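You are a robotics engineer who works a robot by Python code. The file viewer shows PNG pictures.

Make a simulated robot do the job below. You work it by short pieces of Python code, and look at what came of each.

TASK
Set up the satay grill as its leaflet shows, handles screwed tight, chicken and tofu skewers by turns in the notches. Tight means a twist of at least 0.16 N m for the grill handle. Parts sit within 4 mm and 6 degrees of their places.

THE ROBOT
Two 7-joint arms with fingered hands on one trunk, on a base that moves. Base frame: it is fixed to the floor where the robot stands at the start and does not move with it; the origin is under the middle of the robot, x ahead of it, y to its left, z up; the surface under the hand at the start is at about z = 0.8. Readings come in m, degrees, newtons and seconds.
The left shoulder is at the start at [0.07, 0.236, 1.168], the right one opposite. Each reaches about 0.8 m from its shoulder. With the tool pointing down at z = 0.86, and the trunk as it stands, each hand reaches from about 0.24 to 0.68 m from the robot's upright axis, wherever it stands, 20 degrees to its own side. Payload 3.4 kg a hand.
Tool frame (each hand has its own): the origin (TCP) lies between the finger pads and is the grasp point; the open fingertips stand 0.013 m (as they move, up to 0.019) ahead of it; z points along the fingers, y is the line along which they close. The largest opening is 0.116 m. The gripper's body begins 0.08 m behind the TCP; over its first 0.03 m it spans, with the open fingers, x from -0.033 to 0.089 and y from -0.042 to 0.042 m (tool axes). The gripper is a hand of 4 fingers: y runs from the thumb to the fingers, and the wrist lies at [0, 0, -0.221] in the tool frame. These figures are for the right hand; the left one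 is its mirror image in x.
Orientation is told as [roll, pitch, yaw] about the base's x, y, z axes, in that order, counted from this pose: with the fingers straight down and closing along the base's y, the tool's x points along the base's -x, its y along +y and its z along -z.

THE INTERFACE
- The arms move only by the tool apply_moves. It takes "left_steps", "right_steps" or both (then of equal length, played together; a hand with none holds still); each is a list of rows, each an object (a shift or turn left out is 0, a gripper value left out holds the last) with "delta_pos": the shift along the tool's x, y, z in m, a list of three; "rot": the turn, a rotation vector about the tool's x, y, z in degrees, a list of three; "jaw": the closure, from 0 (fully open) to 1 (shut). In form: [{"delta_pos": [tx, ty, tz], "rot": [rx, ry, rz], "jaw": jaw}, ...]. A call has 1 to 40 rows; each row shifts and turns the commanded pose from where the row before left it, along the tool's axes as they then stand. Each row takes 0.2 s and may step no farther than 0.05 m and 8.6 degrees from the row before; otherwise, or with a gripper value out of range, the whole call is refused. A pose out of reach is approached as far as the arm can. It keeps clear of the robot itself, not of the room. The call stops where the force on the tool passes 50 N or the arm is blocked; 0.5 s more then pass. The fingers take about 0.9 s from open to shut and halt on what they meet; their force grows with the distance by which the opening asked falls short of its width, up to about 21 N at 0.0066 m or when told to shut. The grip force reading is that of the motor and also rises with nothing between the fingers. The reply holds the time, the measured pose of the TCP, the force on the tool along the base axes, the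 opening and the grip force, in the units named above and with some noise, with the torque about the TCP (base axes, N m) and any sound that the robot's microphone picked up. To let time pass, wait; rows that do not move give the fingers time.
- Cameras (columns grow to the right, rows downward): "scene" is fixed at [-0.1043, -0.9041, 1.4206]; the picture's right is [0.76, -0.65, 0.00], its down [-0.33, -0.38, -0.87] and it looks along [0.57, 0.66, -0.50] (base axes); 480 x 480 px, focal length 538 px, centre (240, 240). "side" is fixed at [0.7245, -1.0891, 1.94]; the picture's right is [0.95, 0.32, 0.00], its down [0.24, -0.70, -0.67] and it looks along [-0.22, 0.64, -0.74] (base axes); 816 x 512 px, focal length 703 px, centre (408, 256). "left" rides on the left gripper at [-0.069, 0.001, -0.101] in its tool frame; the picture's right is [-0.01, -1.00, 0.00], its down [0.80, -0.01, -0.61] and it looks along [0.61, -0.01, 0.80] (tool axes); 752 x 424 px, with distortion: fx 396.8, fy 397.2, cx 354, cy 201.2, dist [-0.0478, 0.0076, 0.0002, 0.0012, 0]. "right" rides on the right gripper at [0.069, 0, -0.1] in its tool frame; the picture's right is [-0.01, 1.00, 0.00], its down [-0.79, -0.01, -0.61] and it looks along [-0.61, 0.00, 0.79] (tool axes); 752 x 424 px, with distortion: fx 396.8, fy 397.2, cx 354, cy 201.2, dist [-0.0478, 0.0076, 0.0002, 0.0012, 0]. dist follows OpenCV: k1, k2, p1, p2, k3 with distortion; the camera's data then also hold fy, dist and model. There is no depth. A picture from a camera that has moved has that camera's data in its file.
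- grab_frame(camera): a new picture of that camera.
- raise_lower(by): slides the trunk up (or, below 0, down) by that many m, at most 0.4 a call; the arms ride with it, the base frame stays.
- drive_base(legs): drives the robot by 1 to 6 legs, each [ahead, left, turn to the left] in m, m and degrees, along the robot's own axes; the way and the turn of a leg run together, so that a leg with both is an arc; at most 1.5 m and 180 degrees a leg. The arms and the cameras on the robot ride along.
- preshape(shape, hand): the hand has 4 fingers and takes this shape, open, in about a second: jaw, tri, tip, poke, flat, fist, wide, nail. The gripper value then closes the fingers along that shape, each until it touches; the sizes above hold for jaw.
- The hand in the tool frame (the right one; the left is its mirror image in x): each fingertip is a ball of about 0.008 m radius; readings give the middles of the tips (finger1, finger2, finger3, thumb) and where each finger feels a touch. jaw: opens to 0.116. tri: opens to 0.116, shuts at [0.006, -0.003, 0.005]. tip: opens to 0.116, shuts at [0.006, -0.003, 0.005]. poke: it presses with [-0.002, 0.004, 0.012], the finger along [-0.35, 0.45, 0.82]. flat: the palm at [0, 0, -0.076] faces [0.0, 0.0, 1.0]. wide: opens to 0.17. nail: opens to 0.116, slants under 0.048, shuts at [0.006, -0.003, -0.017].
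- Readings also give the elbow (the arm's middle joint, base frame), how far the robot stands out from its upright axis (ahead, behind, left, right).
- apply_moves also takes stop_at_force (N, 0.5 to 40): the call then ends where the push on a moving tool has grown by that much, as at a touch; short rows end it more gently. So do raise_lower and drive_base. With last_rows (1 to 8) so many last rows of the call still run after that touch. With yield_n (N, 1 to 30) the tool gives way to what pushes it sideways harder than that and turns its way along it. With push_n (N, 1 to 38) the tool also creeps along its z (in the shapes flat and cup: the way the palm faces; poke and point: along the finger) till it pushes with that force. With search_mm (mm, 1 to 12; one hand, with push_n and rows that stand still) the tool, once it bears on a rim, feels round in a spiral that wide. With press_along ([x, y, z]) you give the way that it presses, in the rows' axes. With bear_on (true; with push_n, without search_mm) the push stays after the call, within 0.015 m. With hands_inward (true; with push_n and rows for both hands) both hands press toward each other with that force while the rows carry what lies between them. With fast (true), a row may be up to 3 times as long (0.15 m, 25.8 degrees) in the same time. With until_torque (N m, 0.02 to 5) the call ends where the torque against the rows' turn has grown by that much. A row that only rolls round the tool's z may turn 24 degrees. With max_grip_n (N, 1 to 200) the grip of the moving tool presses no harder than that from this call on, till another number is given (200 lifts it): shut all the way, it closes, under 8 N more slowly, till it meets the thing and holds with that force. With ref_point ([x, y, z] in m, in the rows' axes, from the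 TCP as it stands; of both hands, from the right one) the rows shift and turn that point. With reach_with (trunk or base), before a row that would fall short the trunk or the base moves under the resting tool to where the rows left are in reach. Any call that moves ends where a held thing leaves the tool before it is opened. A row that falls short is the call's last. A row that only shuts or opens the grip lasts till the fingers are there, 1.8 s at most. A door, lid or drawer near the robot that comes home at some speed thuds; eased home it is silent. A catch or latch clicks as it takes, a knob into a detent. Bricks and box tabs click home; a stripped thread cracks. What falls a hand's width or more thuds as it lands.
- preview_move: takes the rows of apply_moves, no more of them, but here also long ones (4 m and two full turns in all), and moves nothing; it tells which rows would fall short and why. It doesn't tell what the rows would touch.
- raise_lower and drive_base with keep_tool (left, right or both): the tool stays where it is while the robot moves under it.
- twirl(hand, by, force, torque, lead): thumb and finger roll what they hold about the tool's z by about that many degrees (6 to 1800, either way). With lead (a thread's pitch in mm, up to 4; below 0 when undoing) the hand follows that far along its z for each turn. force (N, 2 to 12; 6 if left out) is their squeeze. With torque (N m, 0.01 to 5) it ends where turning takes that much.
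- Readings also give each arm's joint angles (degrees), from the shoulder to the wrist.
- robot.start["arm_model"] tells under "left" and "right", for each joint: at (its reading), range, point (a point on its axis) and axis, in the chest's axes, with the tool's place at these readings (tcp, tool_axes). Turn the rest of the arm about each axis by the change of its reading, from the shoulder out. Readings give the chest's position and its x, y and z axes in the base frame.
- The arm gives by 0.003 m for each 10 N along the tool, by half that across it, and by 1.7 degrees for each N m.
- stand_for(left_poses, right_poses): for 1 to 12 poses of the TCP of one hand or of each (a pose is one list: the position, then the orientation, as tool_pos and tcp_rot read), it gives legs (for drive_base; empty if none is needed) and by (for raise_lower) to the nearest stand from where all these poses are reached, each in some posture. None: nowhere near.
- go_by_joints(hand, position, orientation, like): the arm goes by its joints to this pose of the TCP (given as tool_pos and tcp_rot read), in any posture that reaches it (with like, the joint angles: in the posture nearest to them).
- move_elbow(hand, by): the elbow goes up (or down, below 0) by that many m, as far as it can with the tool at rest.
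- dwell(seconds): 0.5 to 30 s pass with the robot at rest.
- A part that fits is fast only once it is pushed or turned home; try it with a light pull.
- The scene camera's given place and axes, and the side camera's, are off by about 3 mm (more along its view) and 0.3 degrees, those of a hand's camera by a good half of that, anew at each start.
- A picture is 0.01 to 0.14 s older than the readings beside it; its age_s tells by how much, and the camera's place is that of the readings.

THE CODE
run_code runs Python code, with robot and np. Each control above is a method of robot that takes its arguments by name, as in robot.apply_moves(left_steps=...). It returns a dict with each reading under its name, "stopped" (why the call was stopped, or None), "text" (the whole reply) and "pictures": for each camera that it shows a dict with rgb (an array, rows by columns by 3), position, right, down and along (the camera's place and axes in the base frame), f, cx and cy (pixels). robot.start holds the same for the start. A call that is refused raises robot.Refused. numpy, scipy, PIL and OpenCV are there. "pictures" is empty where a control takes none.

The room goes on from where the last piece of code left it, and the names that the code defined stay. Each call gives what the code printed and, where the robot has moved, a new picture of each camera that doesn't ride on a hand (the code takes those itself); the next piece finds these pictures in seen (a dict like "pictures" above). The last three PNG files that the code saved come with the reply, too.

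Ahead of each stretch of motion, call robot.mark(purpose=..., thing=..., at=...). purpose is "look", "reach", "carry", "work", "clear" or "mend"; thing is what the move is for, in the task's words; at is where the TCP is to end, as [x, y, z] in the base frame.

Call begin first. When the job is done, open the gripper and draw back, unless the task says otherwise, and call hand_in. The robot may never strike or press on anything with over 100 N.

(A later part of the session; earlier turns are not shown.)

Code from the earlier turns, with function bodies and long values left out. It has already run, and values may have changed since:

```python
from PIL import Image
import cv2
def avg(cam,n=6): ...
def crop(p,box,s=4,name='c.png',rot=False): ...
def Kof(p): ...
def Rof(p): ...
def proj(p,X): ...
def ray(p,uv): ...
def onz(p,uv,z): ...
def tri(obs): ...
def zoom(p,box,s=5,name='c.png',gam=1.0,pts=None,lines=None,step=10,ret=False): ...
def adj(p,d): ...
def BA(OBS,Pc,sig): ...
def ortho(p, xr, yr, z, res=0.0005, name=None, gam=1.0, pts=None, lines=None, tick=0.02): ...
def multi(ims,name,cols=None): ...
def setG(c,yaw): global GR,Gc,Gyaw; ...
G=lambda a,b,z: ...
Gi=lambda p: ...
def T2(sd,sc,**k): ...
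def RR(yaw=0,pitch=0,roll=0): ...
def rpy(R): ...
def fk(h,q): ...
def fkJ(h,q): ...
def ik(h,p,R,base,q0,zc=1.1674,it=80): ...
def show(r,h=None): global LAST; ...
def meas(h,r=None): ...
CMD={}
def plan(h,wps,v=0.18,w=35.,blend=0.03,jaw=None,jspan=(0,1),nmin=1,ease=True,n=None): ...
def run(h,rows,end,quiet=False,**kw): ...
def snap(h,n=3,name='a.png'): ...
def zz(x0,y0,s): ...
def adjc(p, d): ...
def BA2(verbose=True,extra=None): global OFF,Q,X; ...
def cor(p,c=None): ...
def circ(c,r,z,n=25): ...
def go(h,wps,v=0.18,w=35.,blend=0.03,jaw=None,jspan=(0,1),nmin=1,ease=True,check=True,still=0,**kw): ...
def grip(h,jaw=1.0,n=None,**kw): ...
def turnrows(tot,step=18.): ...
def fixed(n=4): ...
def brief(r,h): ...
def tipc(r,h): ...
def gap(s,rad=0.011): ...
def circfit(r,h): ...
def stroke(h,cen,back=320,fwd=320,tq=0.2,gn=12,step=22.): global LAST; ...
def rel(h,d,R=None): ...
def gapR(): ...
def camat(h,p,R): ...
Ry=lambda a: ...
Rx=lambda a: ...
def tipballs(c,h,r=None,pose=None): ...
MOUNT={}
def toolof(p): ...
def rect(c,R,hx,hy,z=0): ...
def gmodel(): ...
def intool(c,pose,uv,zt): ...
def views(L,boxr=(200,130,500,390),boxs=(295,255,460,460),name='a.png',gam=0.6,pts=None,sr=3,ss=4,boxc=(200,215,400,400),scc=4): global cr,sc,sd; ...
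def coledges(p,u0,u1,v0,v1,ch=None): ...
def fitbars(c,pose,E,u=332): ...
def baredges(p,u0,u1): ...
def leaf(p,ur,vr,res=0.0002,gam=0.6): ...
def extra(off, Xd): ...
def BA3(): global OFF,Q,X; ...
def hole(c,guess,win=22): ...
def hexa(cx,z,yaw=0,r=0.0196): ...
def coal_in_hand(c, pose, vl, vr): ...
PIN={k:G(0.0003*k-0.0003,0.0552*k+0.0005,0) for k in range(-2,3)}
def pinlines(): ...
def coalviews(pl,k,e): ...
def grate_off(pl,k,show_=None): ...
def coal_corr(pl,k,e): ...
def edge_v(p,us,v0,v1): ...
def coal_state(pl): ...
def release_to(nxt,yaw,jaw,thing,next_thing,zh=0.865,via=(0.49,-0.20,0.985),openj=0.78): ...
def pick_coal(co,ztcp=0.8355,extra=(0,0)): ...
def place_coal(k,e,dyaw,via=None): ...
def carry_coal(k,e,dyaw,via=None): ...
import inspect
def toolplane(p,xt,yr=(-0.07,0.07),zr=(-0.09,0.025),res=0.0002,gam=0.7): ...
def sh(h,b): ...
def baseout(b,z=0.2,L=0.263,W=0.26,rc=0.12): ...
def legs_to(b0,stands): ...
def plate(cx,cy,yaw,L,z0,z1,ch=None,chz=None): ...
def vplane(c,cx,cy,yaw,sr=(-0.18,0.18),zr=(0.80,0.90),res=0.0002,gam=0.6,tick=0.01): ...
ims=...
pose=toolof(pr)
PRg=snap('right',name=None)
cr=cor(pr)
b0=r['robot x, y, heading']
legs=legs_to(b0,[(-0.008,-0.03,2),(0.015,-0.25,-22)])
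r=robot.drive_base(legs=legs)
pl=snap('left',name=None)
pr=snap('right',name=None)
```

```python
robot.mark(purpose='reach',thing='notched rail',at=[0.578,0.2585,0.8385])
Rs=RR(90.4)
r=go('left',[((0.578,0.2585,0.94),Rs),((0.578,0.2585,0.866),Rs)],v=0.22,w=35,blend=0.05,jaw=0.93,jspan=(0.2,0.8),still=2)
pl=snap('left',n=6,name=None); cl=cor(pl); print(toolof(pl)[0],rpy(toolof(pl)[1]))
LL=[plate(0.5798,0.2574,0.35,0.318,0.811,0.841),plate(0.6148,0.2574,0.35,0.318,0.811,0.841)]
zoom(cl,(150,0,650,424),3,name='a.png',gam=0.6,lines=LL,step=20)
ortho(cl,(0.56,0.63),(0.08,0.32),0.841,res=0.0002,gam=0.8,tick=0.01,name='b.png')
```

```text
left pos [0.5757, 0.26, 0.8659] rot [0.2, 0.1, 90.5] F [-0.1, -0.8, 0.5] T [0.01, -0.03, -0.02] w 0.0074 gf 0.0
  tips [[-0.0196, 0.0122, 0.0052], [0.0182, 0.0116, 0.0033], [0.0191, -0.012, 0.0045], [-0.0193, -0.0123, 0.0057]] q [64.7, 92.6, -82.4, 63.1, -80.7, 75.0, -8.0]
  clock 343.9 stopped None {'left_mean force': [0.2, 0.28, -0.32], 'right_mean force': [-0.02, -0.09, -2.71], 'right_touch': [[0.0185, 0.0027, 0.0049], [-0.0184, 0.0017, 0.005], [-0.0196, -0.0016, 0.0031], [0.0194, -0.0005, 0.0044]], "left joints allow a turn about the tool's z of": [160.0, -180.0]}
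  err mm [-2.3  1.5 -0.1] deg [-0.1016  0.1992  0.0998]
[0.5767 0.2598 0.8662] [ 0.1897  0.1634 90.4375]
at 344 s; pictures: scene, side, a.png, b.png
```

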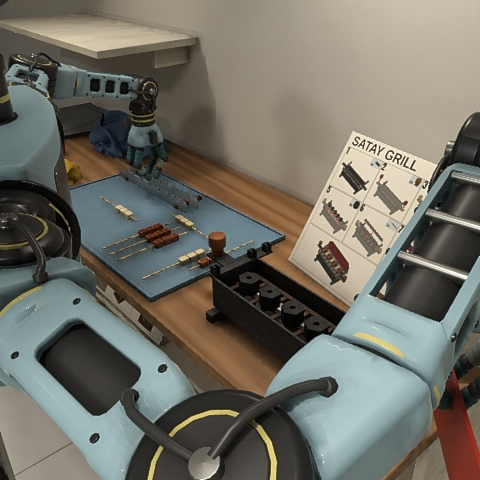

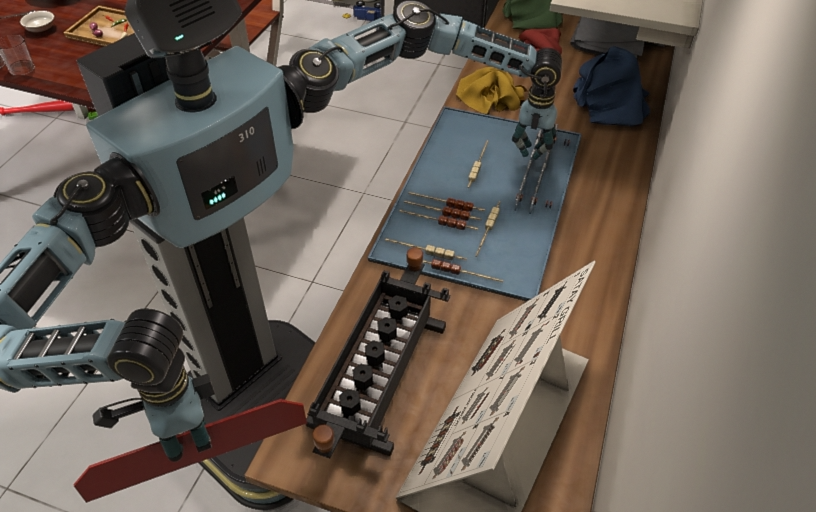

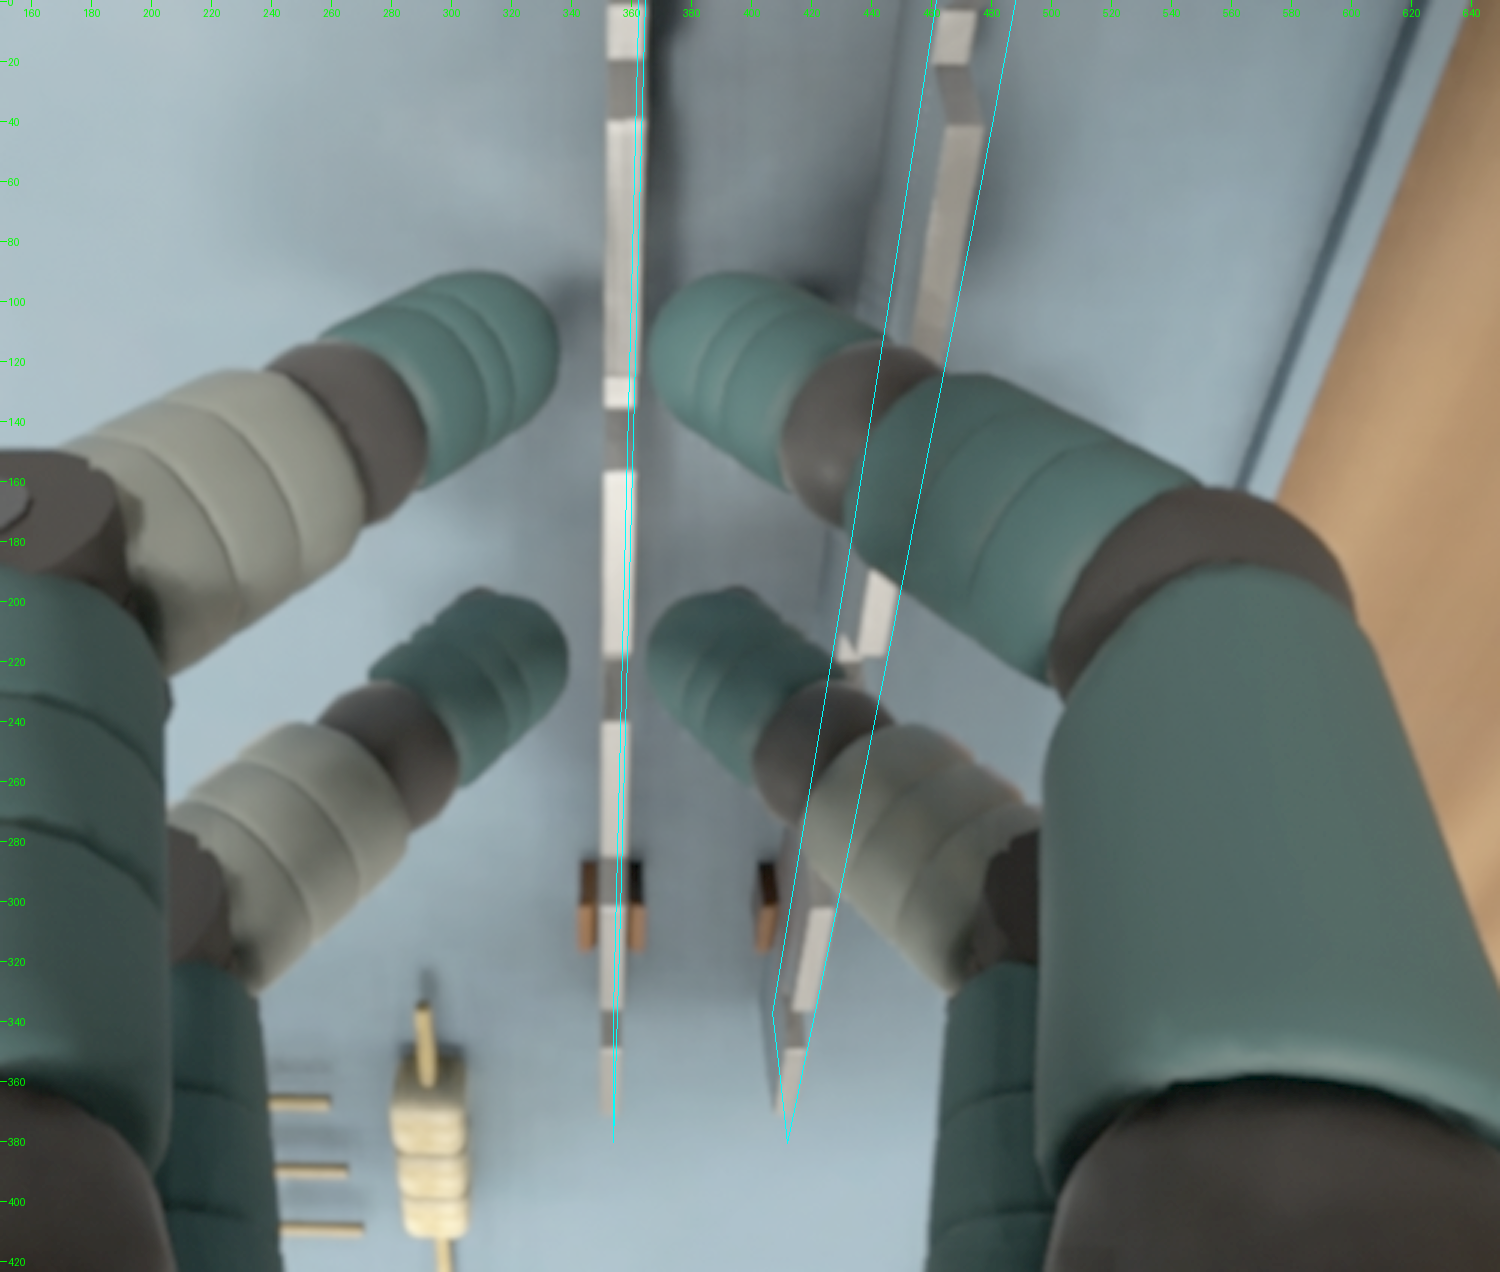

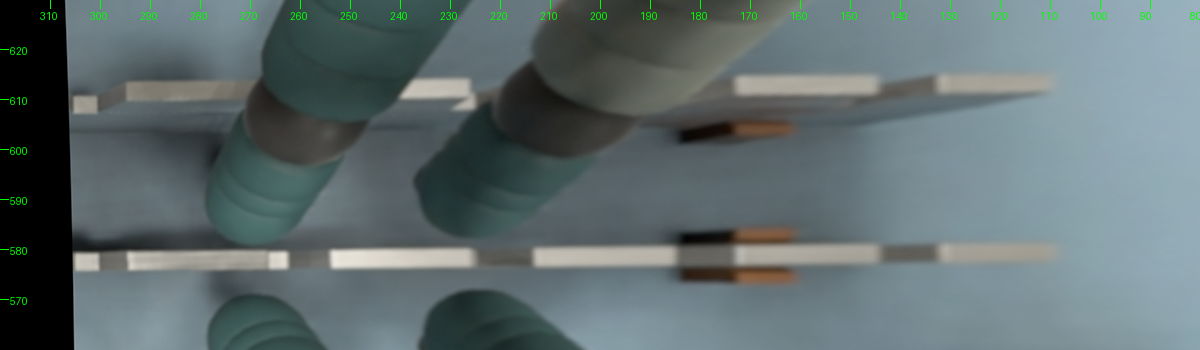

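```python
def rail_fit(p,v0=25,v1=362,u0=345,u1=368,show_=False):
    """bright tooth tops seen edge-on -> pose of the rail in the tool frame (uses 42 mm pitch, 29 mm teeth)"""
    c=cor(p); pose=toolof(p); g=p['rgb'].astype(np.float32); w=g[...,0]-0.6*g[...,2]
    cen=[]
    for v in range(v0,v1):
        row=w[v,u0-8:u1+8]; th=(row.max()+np.percentile(row,20))/2; k=np.clip(row-th,0,None)
        cen.append((np.arange(u0-8,u1+8)*k).sum()/k.sum())
    cen=np.array(cen); vs=np.arange(v0,v1); co=np.polyfit(vs,cen,1)
    for _ in range(3):
        m=np.abs(cen-np.polyval(co,vs))<0.8; co=np.polyfit(vs[m],cen[m],1)
    vv=np.arange(0,424,0.1); uu=np.polyval(co,vv)
    lum=cv2.remap(g.mean(2),uu[None].astype(np.float32),vv[None].astype(np.float32),cv2.INTER_CUBIC)[0]
    gr=np.gradient(cv2.GaussianBlur(lum[None],(0,0),4)[0])*10
    from scipy.signal import find_peaks
    up=vv[find_peaks(gr,height=6)[0]]; dn=vv[find_peaks(-gr,height=6)[0]]
    return co,up,dn
co,up,dn=rail_fit(pl); print(co,up,dn)
pose=toolof(pl)
print('tips',intool(cl,pose,[[351.3,117.5],[352.5,218]],0.005)*1000)
def rail_solve(p,co,vs,ks):
    c=cor(p); pose=toolof(p); uv=np.c_[np.polyval(co,vs),vs]
    from scipy.optimize import least_squares
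    d=ray(c,uv)@pose[1]; o=pose[1].T@(c['position']-pose[0]); s=np.array(ks)*0.042-0.0145+0.021
    def f(x):
        P=np.c_[x[0]+s,x[1]+x[2]*s]; return (np.arctan2(P[:,0]-o[0],P[:,1]-o[2])-np.arctan2(d[:,0],d[:,2]))*400
    r1=least_squares(lambda x:f([x[0],x[1],0]),[0,0.02]); r2=least_squares(f,[0,0.02,0])
    P=intool(c,pose,uv,r1.x[1]); ln=np.polyfit(P[:,0],P[:,1],1)
    print('centre x %.1f top z %.1f res'%(r1.x[0]*1e3,r1.x[1]*1e3),r1.fun.round(2),'| with slope',(r2.x*[1e3,1e3,57.3]).round(2),'| y0 %.2f yaw %.2f'%(ln[1]*1e3,np.degrees(ln[0])))
    return r1.x,ln
```

```text
[ -0.0166 358.8134] [  1.2  39.6 125.5 156.6 240.1 301.4 348.7 422. ] [ 19.1  44.  135.4 217.2 218.  219.1 285.1 304.  336.2 351.2 423.3]
tips [[-18.9719   0.2658   5.    ]
 [ 17.5226  -0.4502   5.    ]]
at 344 s; pictures: none, as the robot has not moved
```

```python
x,ln=rail_solve(pl,co,np.array([39.6,156.6,240.1,301.4,348.7]),[-1,0,1,2,3])
print(np.array(MOUNT['left'][0]),OFF['left'])
```

```text
centre x 2.1 top z 30.0 res [ 0.11 -0.09 -0.26  0.16  0.13] | with slope [ 1.87 29.52  0.2 ] | y0 -1.70 yaw -0.08
[-0.069   0.0006 -0.101 ] [ 0.0002 -0.0009  0.0037  0.0003  0.003  -0.0004]
at 344 s; pictures: none, as the robot has not moved
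```

```python
r=go('left',[rel('left',(0.0014,-0.002,-0.012)),rel('left',(0.0014,-0.002,-0.0322))],v=0.06,blend=0.004)
r=run('left',[{'jaw':1.0}]*3,CMD['left'],max_grip_n=16)
PLg=snap('left',name=None); print(toolof(PLg)[0])
robot.mark(purpose='carry',thing='notched rail',at=G(-0.043,0,0.914).tolist())
r=go('left',[rel('left',(0,0,0.045))],v=0.07,still=2)
pl=snap('left',n=6,name=None); cl=cor(pl); print(toolof(pl)[0],rpy(toolof(pl)[1]))
multi([zoom(PLg,(200,0,520,424),2,gam=0.6,step=20,ret=True),zoom(pl,(200,0,520,424),2,gam=0.6,step=20,ret=True)],'a.png')
co,up,dn=rail_fit(pl,v1=420); print(co,up,dn)
```

```text
left pos [0.5792, 0.2591, 0.833] rot [0.2, 0.2, 90.5] F [0.0, -0.3, 0.2] T [0.02, 0.01, 0.01] w 0.0074 gf 0.1
  tips [[-0.0196, 0.0122, 0.0052], [0.0182, 0.0116, 0.0033], [0.0191, -0.012, 0.0045], [-0.0193, -0.0123, 0.0057]] q [61.5, 89.7, -84.8, 60.3, -77.9, 70.0, -8.9]
  clock 345.3 stopped None {'right_touch': [[0.0185, 0.0027, 0.0042], [-0.0179, 0.0025, 0.0051], [-0.0188, -0.0017, 0.004], [0.0185, -0.0008, 0.0043]], "left joints allow a turn about the tool's z of": [160.0, -180.0]}
  err mm [-0.2  2.6 -0.8] deg [-0.2016  0.1984  0.0997]
left pos [0.579, 0.2592, 0.8325] rot [0.2, 0.2, 90.4] F [0.4, -0.3, -0.2] T [0.0, -0.02, -0.04] w 0.0002 gf 16.1
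  tips [[-0.0186, 0.0086, 0.0042], [0.019, 0.0089, 0.0033], [0.0183, -0.0062, 0.004], [-0.0191, -0.0065, 0.0041]] q [61.5, 89.7, -84.8, 60.4, -77.9, 69.9, -8.9]
  clock 346.4 stopped None {'left_mean force': [0.24, 0.08, 0.33], 'left_touch': [[-0.019, 0.0028, 0.0043], [0.0188, 0.0023, 0.0044], [0.019, -0.0006, 0.0047], [-0.0187, -0.0012, 0.0037]], 'right_mean force': [0.12, 0.05, -2.7], 'right_touch': [[0.0189, 0.0027, 0.0048], [-0.0187, 0.002, 0.0046], [-0.0191, -0.0027, 0.0039], [0.0193, -0.0011, 0.0041]], "left joints allow a turn about the tool's z of": [160.0, -180.0]}
  err mm [-0.4  2.7 -1.3] deg [-0.2014  0.1986 -0.0003]
[0.5773 0.2575 0.8332]
left pos [0.5786, 0.2597, 0.8784] rot [0.2, 0.1, 90.5] F [-0.3, -0.3, -1.5] T [0.01, 0.02, 0.01] w 0.0002 gf 15.8
  tips [[-0.0186, 0.0086, 0.0042], [0.019, 0.0089, 0.0033], [0.0183, -0.0062, 0.004], [-0.0191, -0.0065, 0.0041]] q [64.6, 93.1, -79.9, 63.9, -81.8, 77.0, -7.3]
  clock 348.1 stopped None {'left_mean force': [-0.06, 0.17, -0.93], 'left_touch': [[-0.0192, 0.0033, 0.0035], [0.0191, 0.0033, 0.0041], [0.0194, -0.0012, 0.0038], [-0.0189, -0.0011, 0.0046]], 'right_mean force': [0.3, 0.34, -2.92], 'right_touch': [[0.0193, 0.0028, 0.0047], [-0.0185, 0.002, 0.0052], [-0.0187, -0.0026, 0.0041], [0.0189, -0.001, 0.0036]], "left joints allow a turn about the tool's z of": [160.0, -170.0]}
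  err mm [-0.8  3.2 -0.4] deg [-0.1016  0.1992  0.0998]
[0.5776 0.2575 0.8781] [ 0.2792  0.2614 90.4879]
[  0.008  345.4042] [ 17.3  67.4 172.  207.3 298.8 360.9 406.8 422. ] [  0.8   8.   39.8  70.7  72.2 179.5 209.9 275.  301.2 344.8 363.2 394.8 409.3 423.3]
at 348 s; pictures: scene, side, a.png
```

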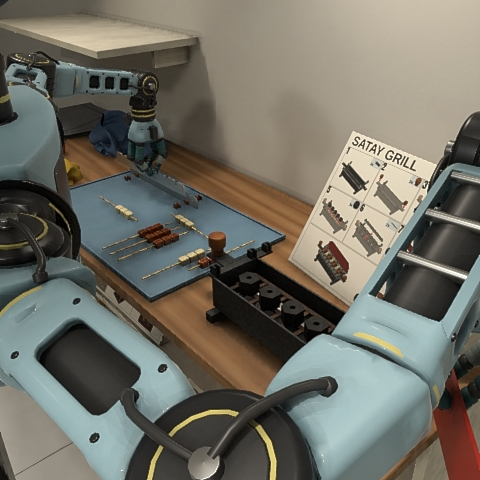

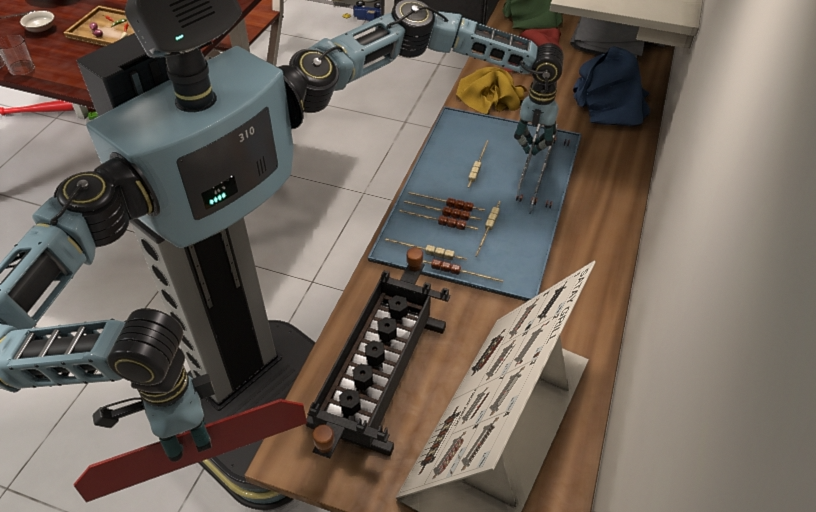

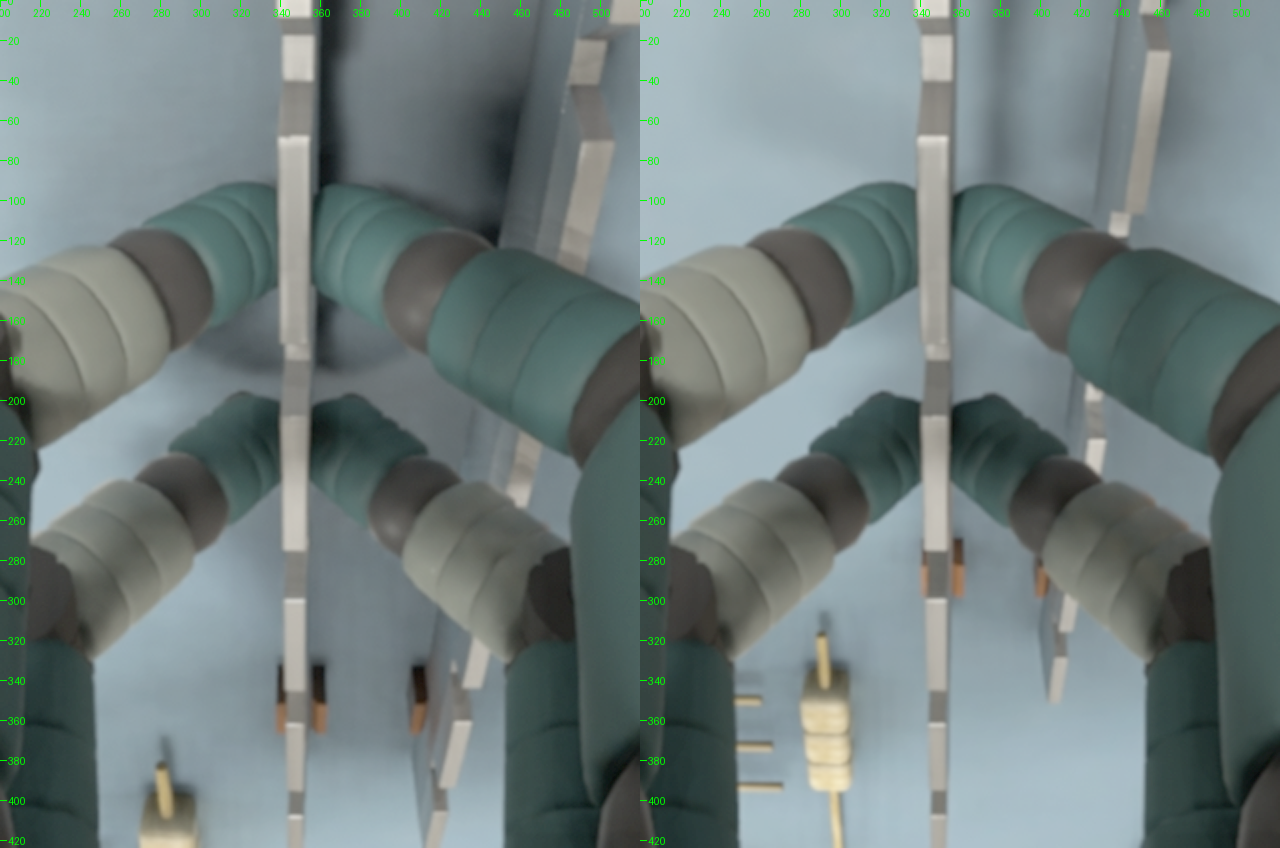

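```python
x,ln=rail_solve(pl,co,np.array([67.4,207.3,298.8,360.9,406.8]),[-1,0,1,2,3])
eR=np.array([x[0],ln[1],x[1]]); dyaw=np.degrees(ln[0])
def carry_rail(a,eR,dyaw,bias=(-0.001,0.0015)):
    # a line y=ln0*x in the tool frame is turned by -dyaw about the base's z
    Rp=RR(Gyaw+90+dyaw); tgt=G(a,0,0.944)-Rp@np.r_[eR[:2],0]+[bias[0],bias[1],0]
    d=Rp@np.array([1,np.radians(dyaw),0]); print('rail yaw',np.degrees(np.arctan2(d[0],-d[1])),'tgt',tgt)
    p0=CMD['left'][0]
    r=go('left',[((p0[0]-0.02,p0[1]-0.07,0.99),None),((tgt[0],tgt[1],0.995),Rp),(tgt,Rp)],v=0.2,blend=0.04,still=2)
    pl=snap('left',n=6,name=None); pt,Rt=toolof(pl); print('off target',(pt-tgt)*1000,rpy(Rt)); return pl
def slotlines(a):
    L=[]
    for s in(-1,1):
        L.append([G(a-0.0025,s*0.151,0.903),G(a-0.0025,s*0.161,0.903),G(a+0.0025,s*0.161,0.903),G(a+0.0025,s*0.151,0.903)])
    return L
def raillines(p,eR,dyaw,H=0.030):
    pt,Rt=toolof(p); k=np.radians(dyaw)
    return [[pt+Rt@np.array([eR[0]+s,eR[1]+k*s,eR[2]+z]) for s,z in [(-.159,0),(-.159,H),(.159,H),(.159,0),(-.159,0)]]]
def railviews(pl,a,eR,dyaw,H=0.030):
    c=cor(pl); L=slotlines(a)+raillines(pl,eR,dyaw,H); sc,sd=fixed(5); pr=snap('right',name=None); cr=cor(pr)
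    ims=[zoom(c,(310,300,390,424),7,gam=0.5,ret=True)]
    for s in(-1,1):
        u,v=proj(sd,G(a,s*0.158,0.905))[0].astype(int); ims.append(zoom(sd,(u-20,v-22,u+20,v+20),16,gam=0.55,lines=L,ret=True))
    multi(ims,'a.png')
    u,v=proj(sc,G(a,0.158,0.905))[0].astype(int); u2,v2=proj(cr,G(a,-0.158,0.905))[0].astype(int)
    multi([zoom(sc,(u-25,v-25,u+25,v+20),14,gam=0.5,lines=L,ret=True),zoom(sc,(u-25,v-25,u+25,v+20),14,gam=0.5,ret=True)],'b.png')
pl=carry_rail(-0.043,eR,dyaw)
railviews(pl,-0.043,eR,dyaw)
```

```text
centre x -0.7 top z -4.2 res [ 0.    0.16 -0.47  0.23  0.13] | with slope [-0.78 -4.39  0.09] | y0 1.35 yaw -0.44
rail yaw -1.768612539433212 tgt [ 0.3871 -0.4135  0.944 ]
left pos [0.3868, -0.4113, 0.9442] rot [0.2, 0.0, 87.9] F [-0.7, -0.2, -0.4] T [0.01, 0.04, -0.02] w 0.0001 gf 15.8
  tips [[-0.0186, 0.0086, 0.0042], [0.019, 0.0089, 0.0033], [0.0183, -0.0062, 0.004], [-0.0191, -0.0065, 0.0041]] q [84.2, 17.0, -84.1, 101.0, -94.7, 95.2, 103.5]
  clock 354.1 stopped None {'left_mean force': [0.12, -0.08, -1.17], 'left_touch': [[-0.0193, 0.0027, 0.0039], [0.018, 0.0037, 0.0042], [0.0188, -0.0013, 0.0042], [-0.0188, -0.0016, 0.0038]], 'right_mean force': [-0.05, 0.19, -2.68], 'right_touch': [[0.0188, 0.0027, 0.0054], [-0.0177, 0.0015, 0.0038], [-0.0186, -0.0016, 0.0042], [0.0186, -0.0006, 0.0037]], "left joints allow a turn about the tool's z of": [270.0, -70.0]}
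  err mm [-0.2877  2.1932  0.2   ] deg [0.0075 0.1999 0.1075]
off target [-1.528   0.0319  1.7628] [ 0.0302  0.0524 87.7714]
at 354 s; pictures: scene, side, a.png, b.png
```

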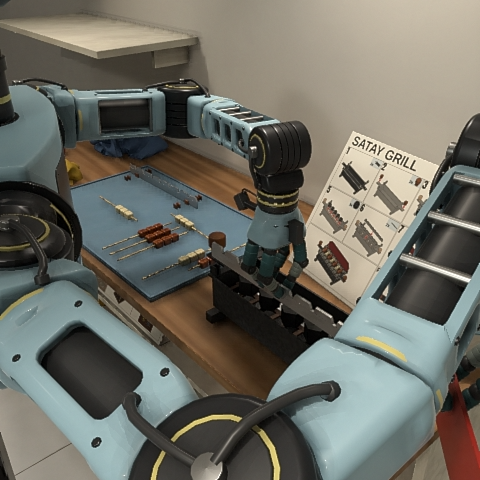

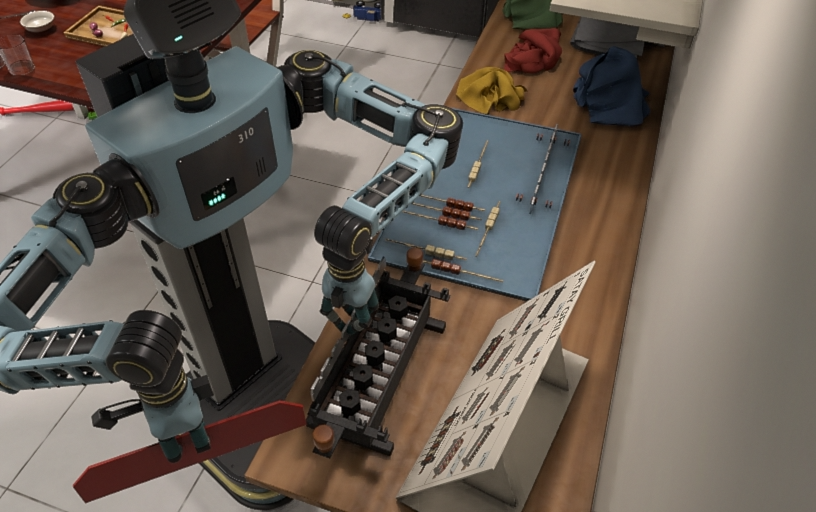

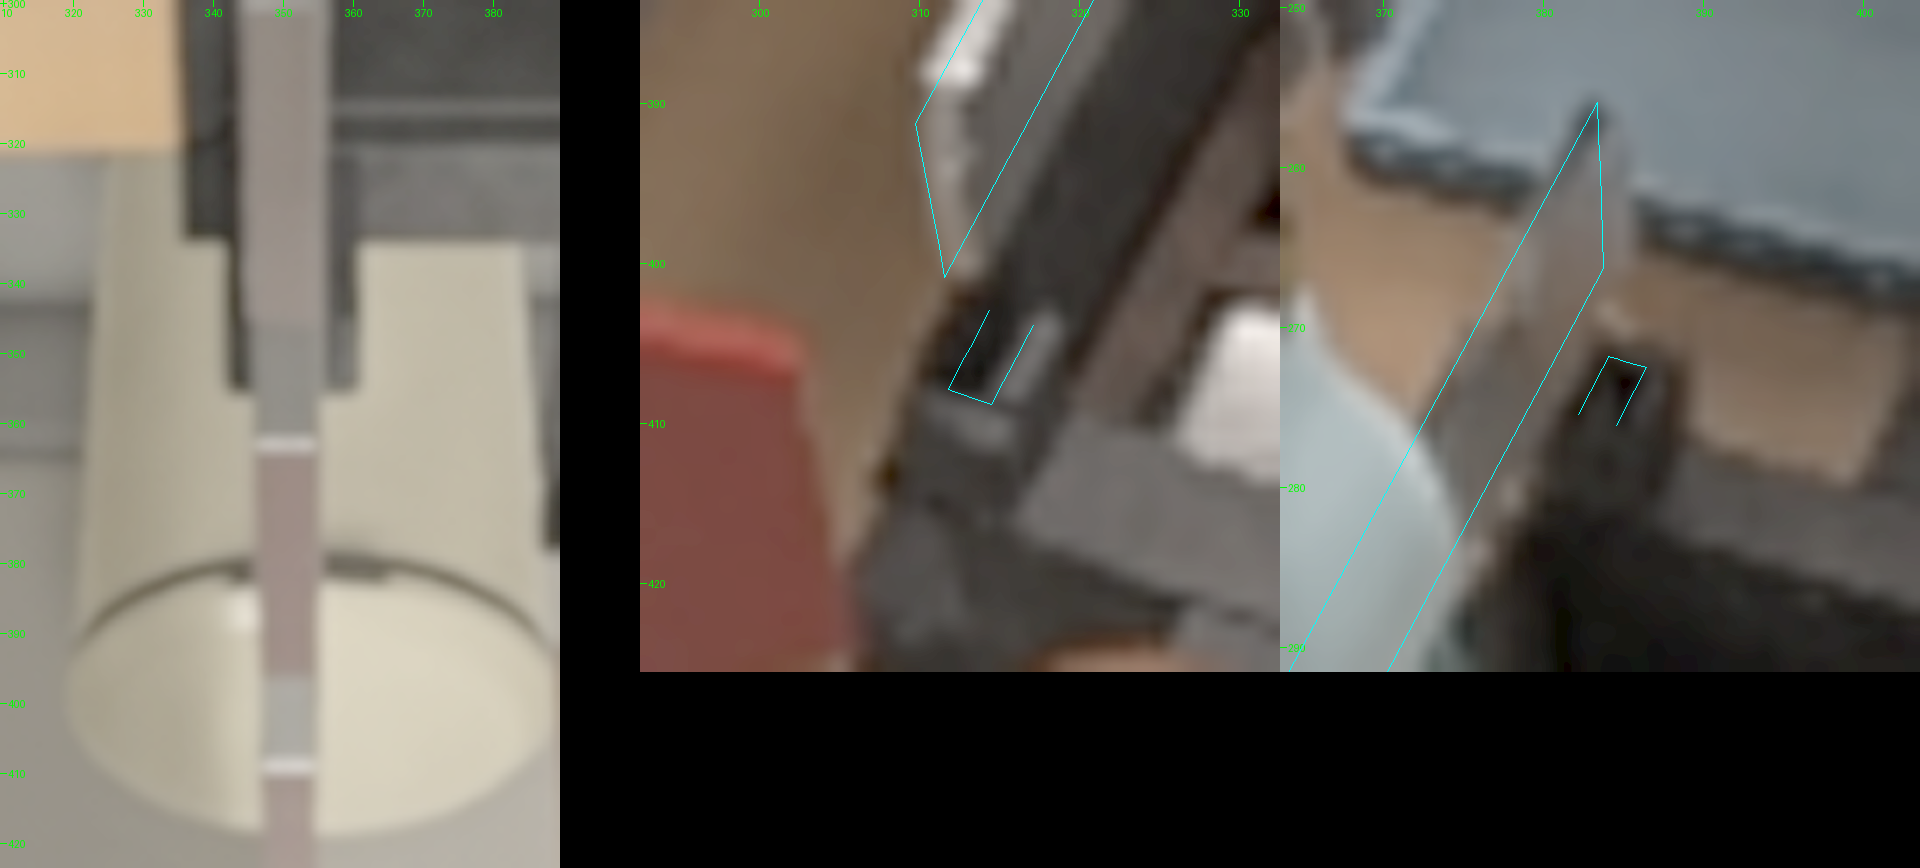

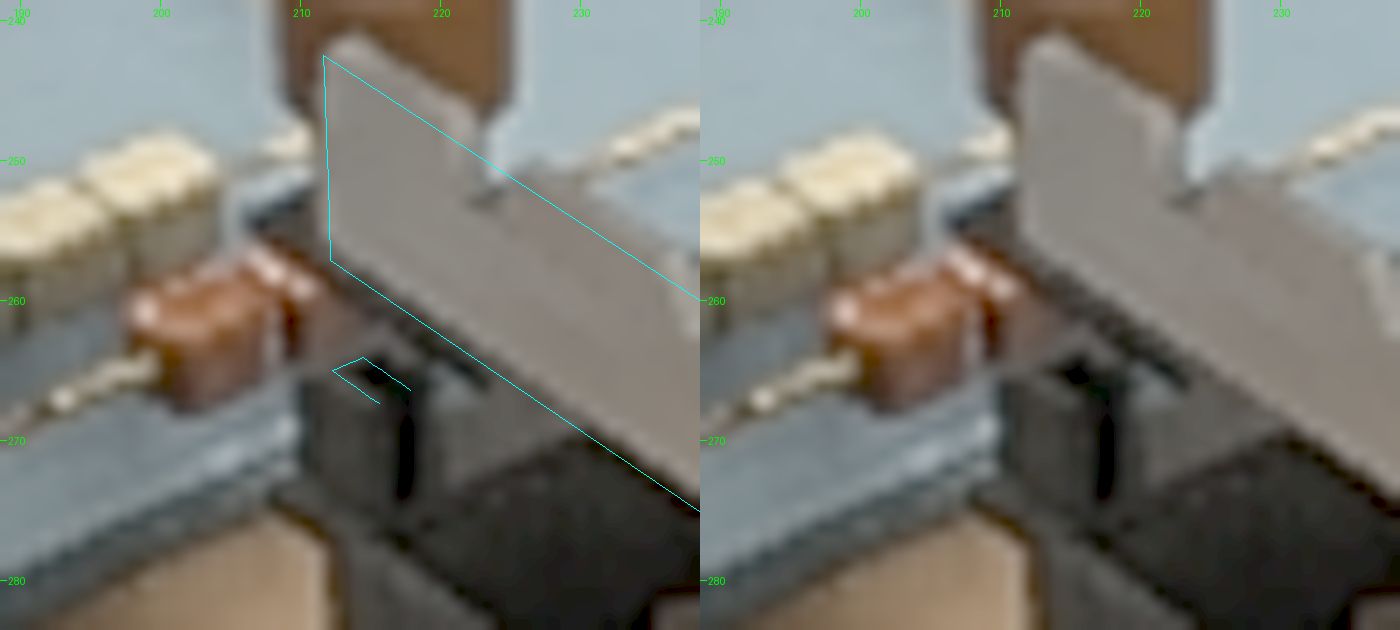

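```python
PLh=pl; c=cor(pl)
co,up,dn=rail_fit(pl,v0=25,v1=300); print(co,up,dn)
L=gmodel() if not inspect.signature(gmodel).parameters else None
zoom(c,(200,0,620,424),4,name='a.png',gam=0.5,step=20,lines=[hexa(PIN[k],0.879,Gyaw) for k in range(-2,3)]+slotlines(-0.043)+[[G(-0.054,-0.151,0.885),G(0.054,-0.151,0.885)]])
```

```text
[ -0.0391 359.9285] [ 20.5 207.5 299.  356.2 362.  383.4 422. ] [  1.    1.8  63.1 210.1 275.3 301.1 345.2 363.9 378.9 389.3 417.8 423.3]
at 354 s; pictures: a.png
```

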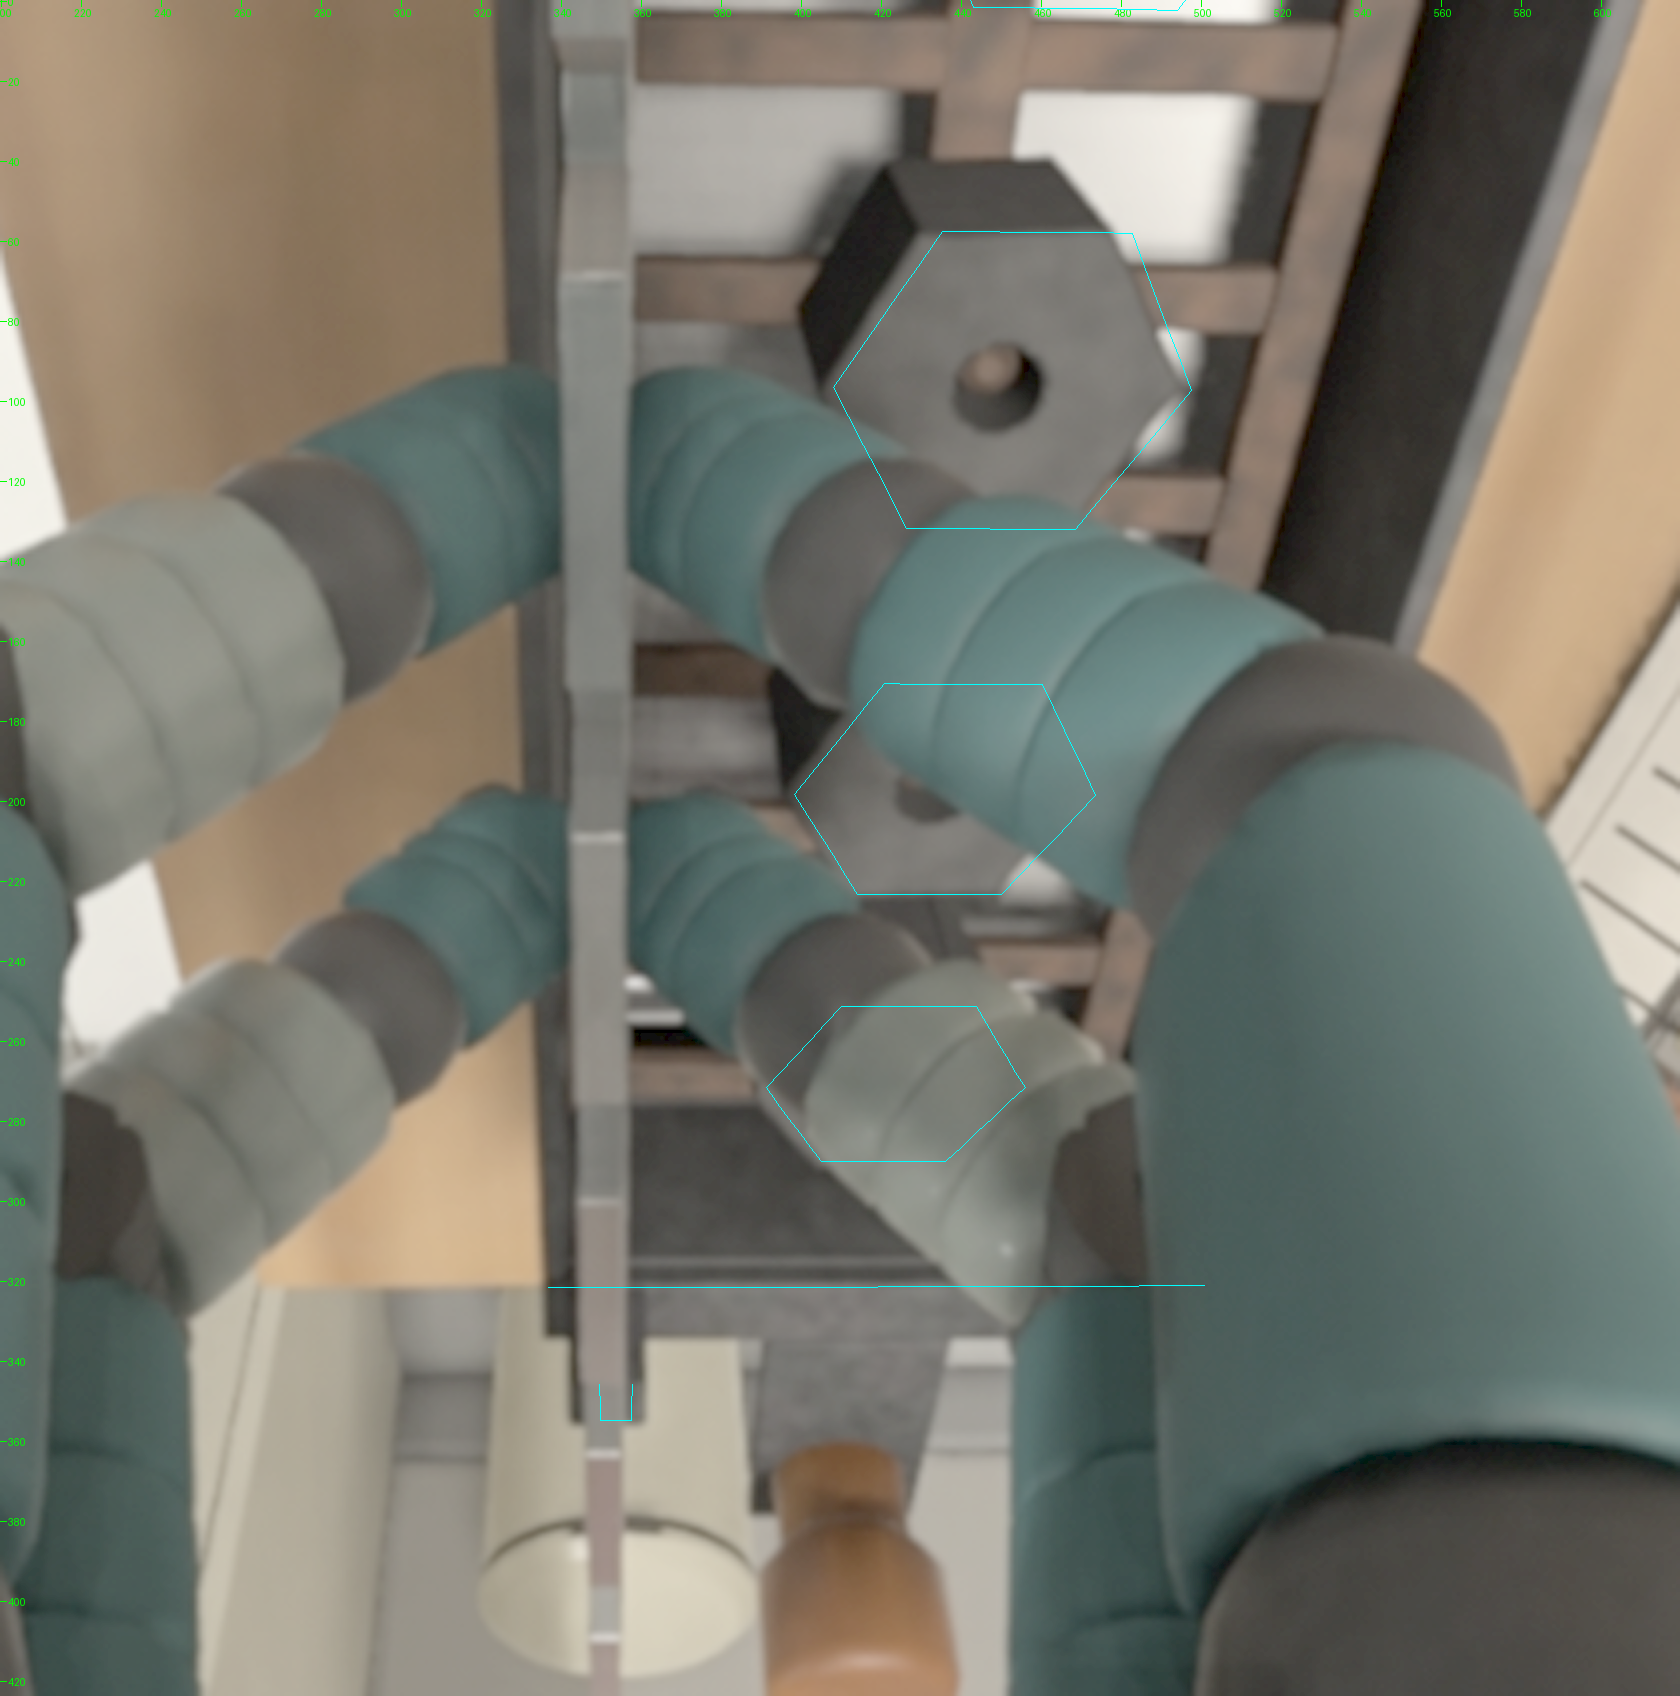

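```python
r=go('left',[rel('left',(0.0006,-0.0026,-0.008)),rel('left',(0.0006,-0.0026,-0.042))],v=0.025,blend=0.002,ease=False,stop_at_force=3)
pl=snap('left',n=6,name=None); print('down at',toolof(pl)[0],rpy(toolof(pl)[1]))
railviews(pl,-0.043,eR,dyaw)
```

```text
left pos [0.3865, -0.4146, 0.9087] rot [0.2, -0.1, 87.9] F [-0.6, 0.5, -0.2] T [0.01, 0.06, -0.02] w 0.0001 gf 15.4
  tips [[-0.0186, 0.0086, 0.0042], [0.0186, 0.0066, 0.0037], [0.0183, -0.0062, 0.004], [-0.0191, -0.0065, 0.0041]] q [81.1, 16.7, -87.1, 99.8, -98.3, 91.8, 102.8]
  clock 356.6 stopped stopped in row 9 (left hand): the force on the tool changed by as much as was asked; the commanded pose now lies on the row's line, as far along as the tool got {'left_touch': [[-0.0197, 0.003, 0.0042], [0.0189, 0.002, 0.0044], [0.0191, -0.0027, 0.0042], [-0.0189, -0.0014, 0.0043]], 'right_touch': [[0.0194, 0.0025, 0.0055], [-0.0185, 0.0014, 0.0035], [-0.0188, -0.0024, 0.004], [0.0195, -0.0009, 0.0042]], "left joints allow a turn about the tool's z of": [270.0, -70.0], 'stopped in row 9 (left hand)': "the force on the tool changed by as much as was asked; the commanded pose now lies on the row's line, as far along as the tool got"}
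  text: ["left joints allow a turn about the tool's z of: [270.0, -70.0]", "stopped in row 9 (left hand): the force on the tool changed by as much as was asked; the commanded pose now lies on the row's line, as far along as the tool got"]
down at [ 0.3862 -0.415   0.9083] [ 0.1068 -0.218  87.7716]
at 357 s; pictures: scene, side, a.png, b.png
```

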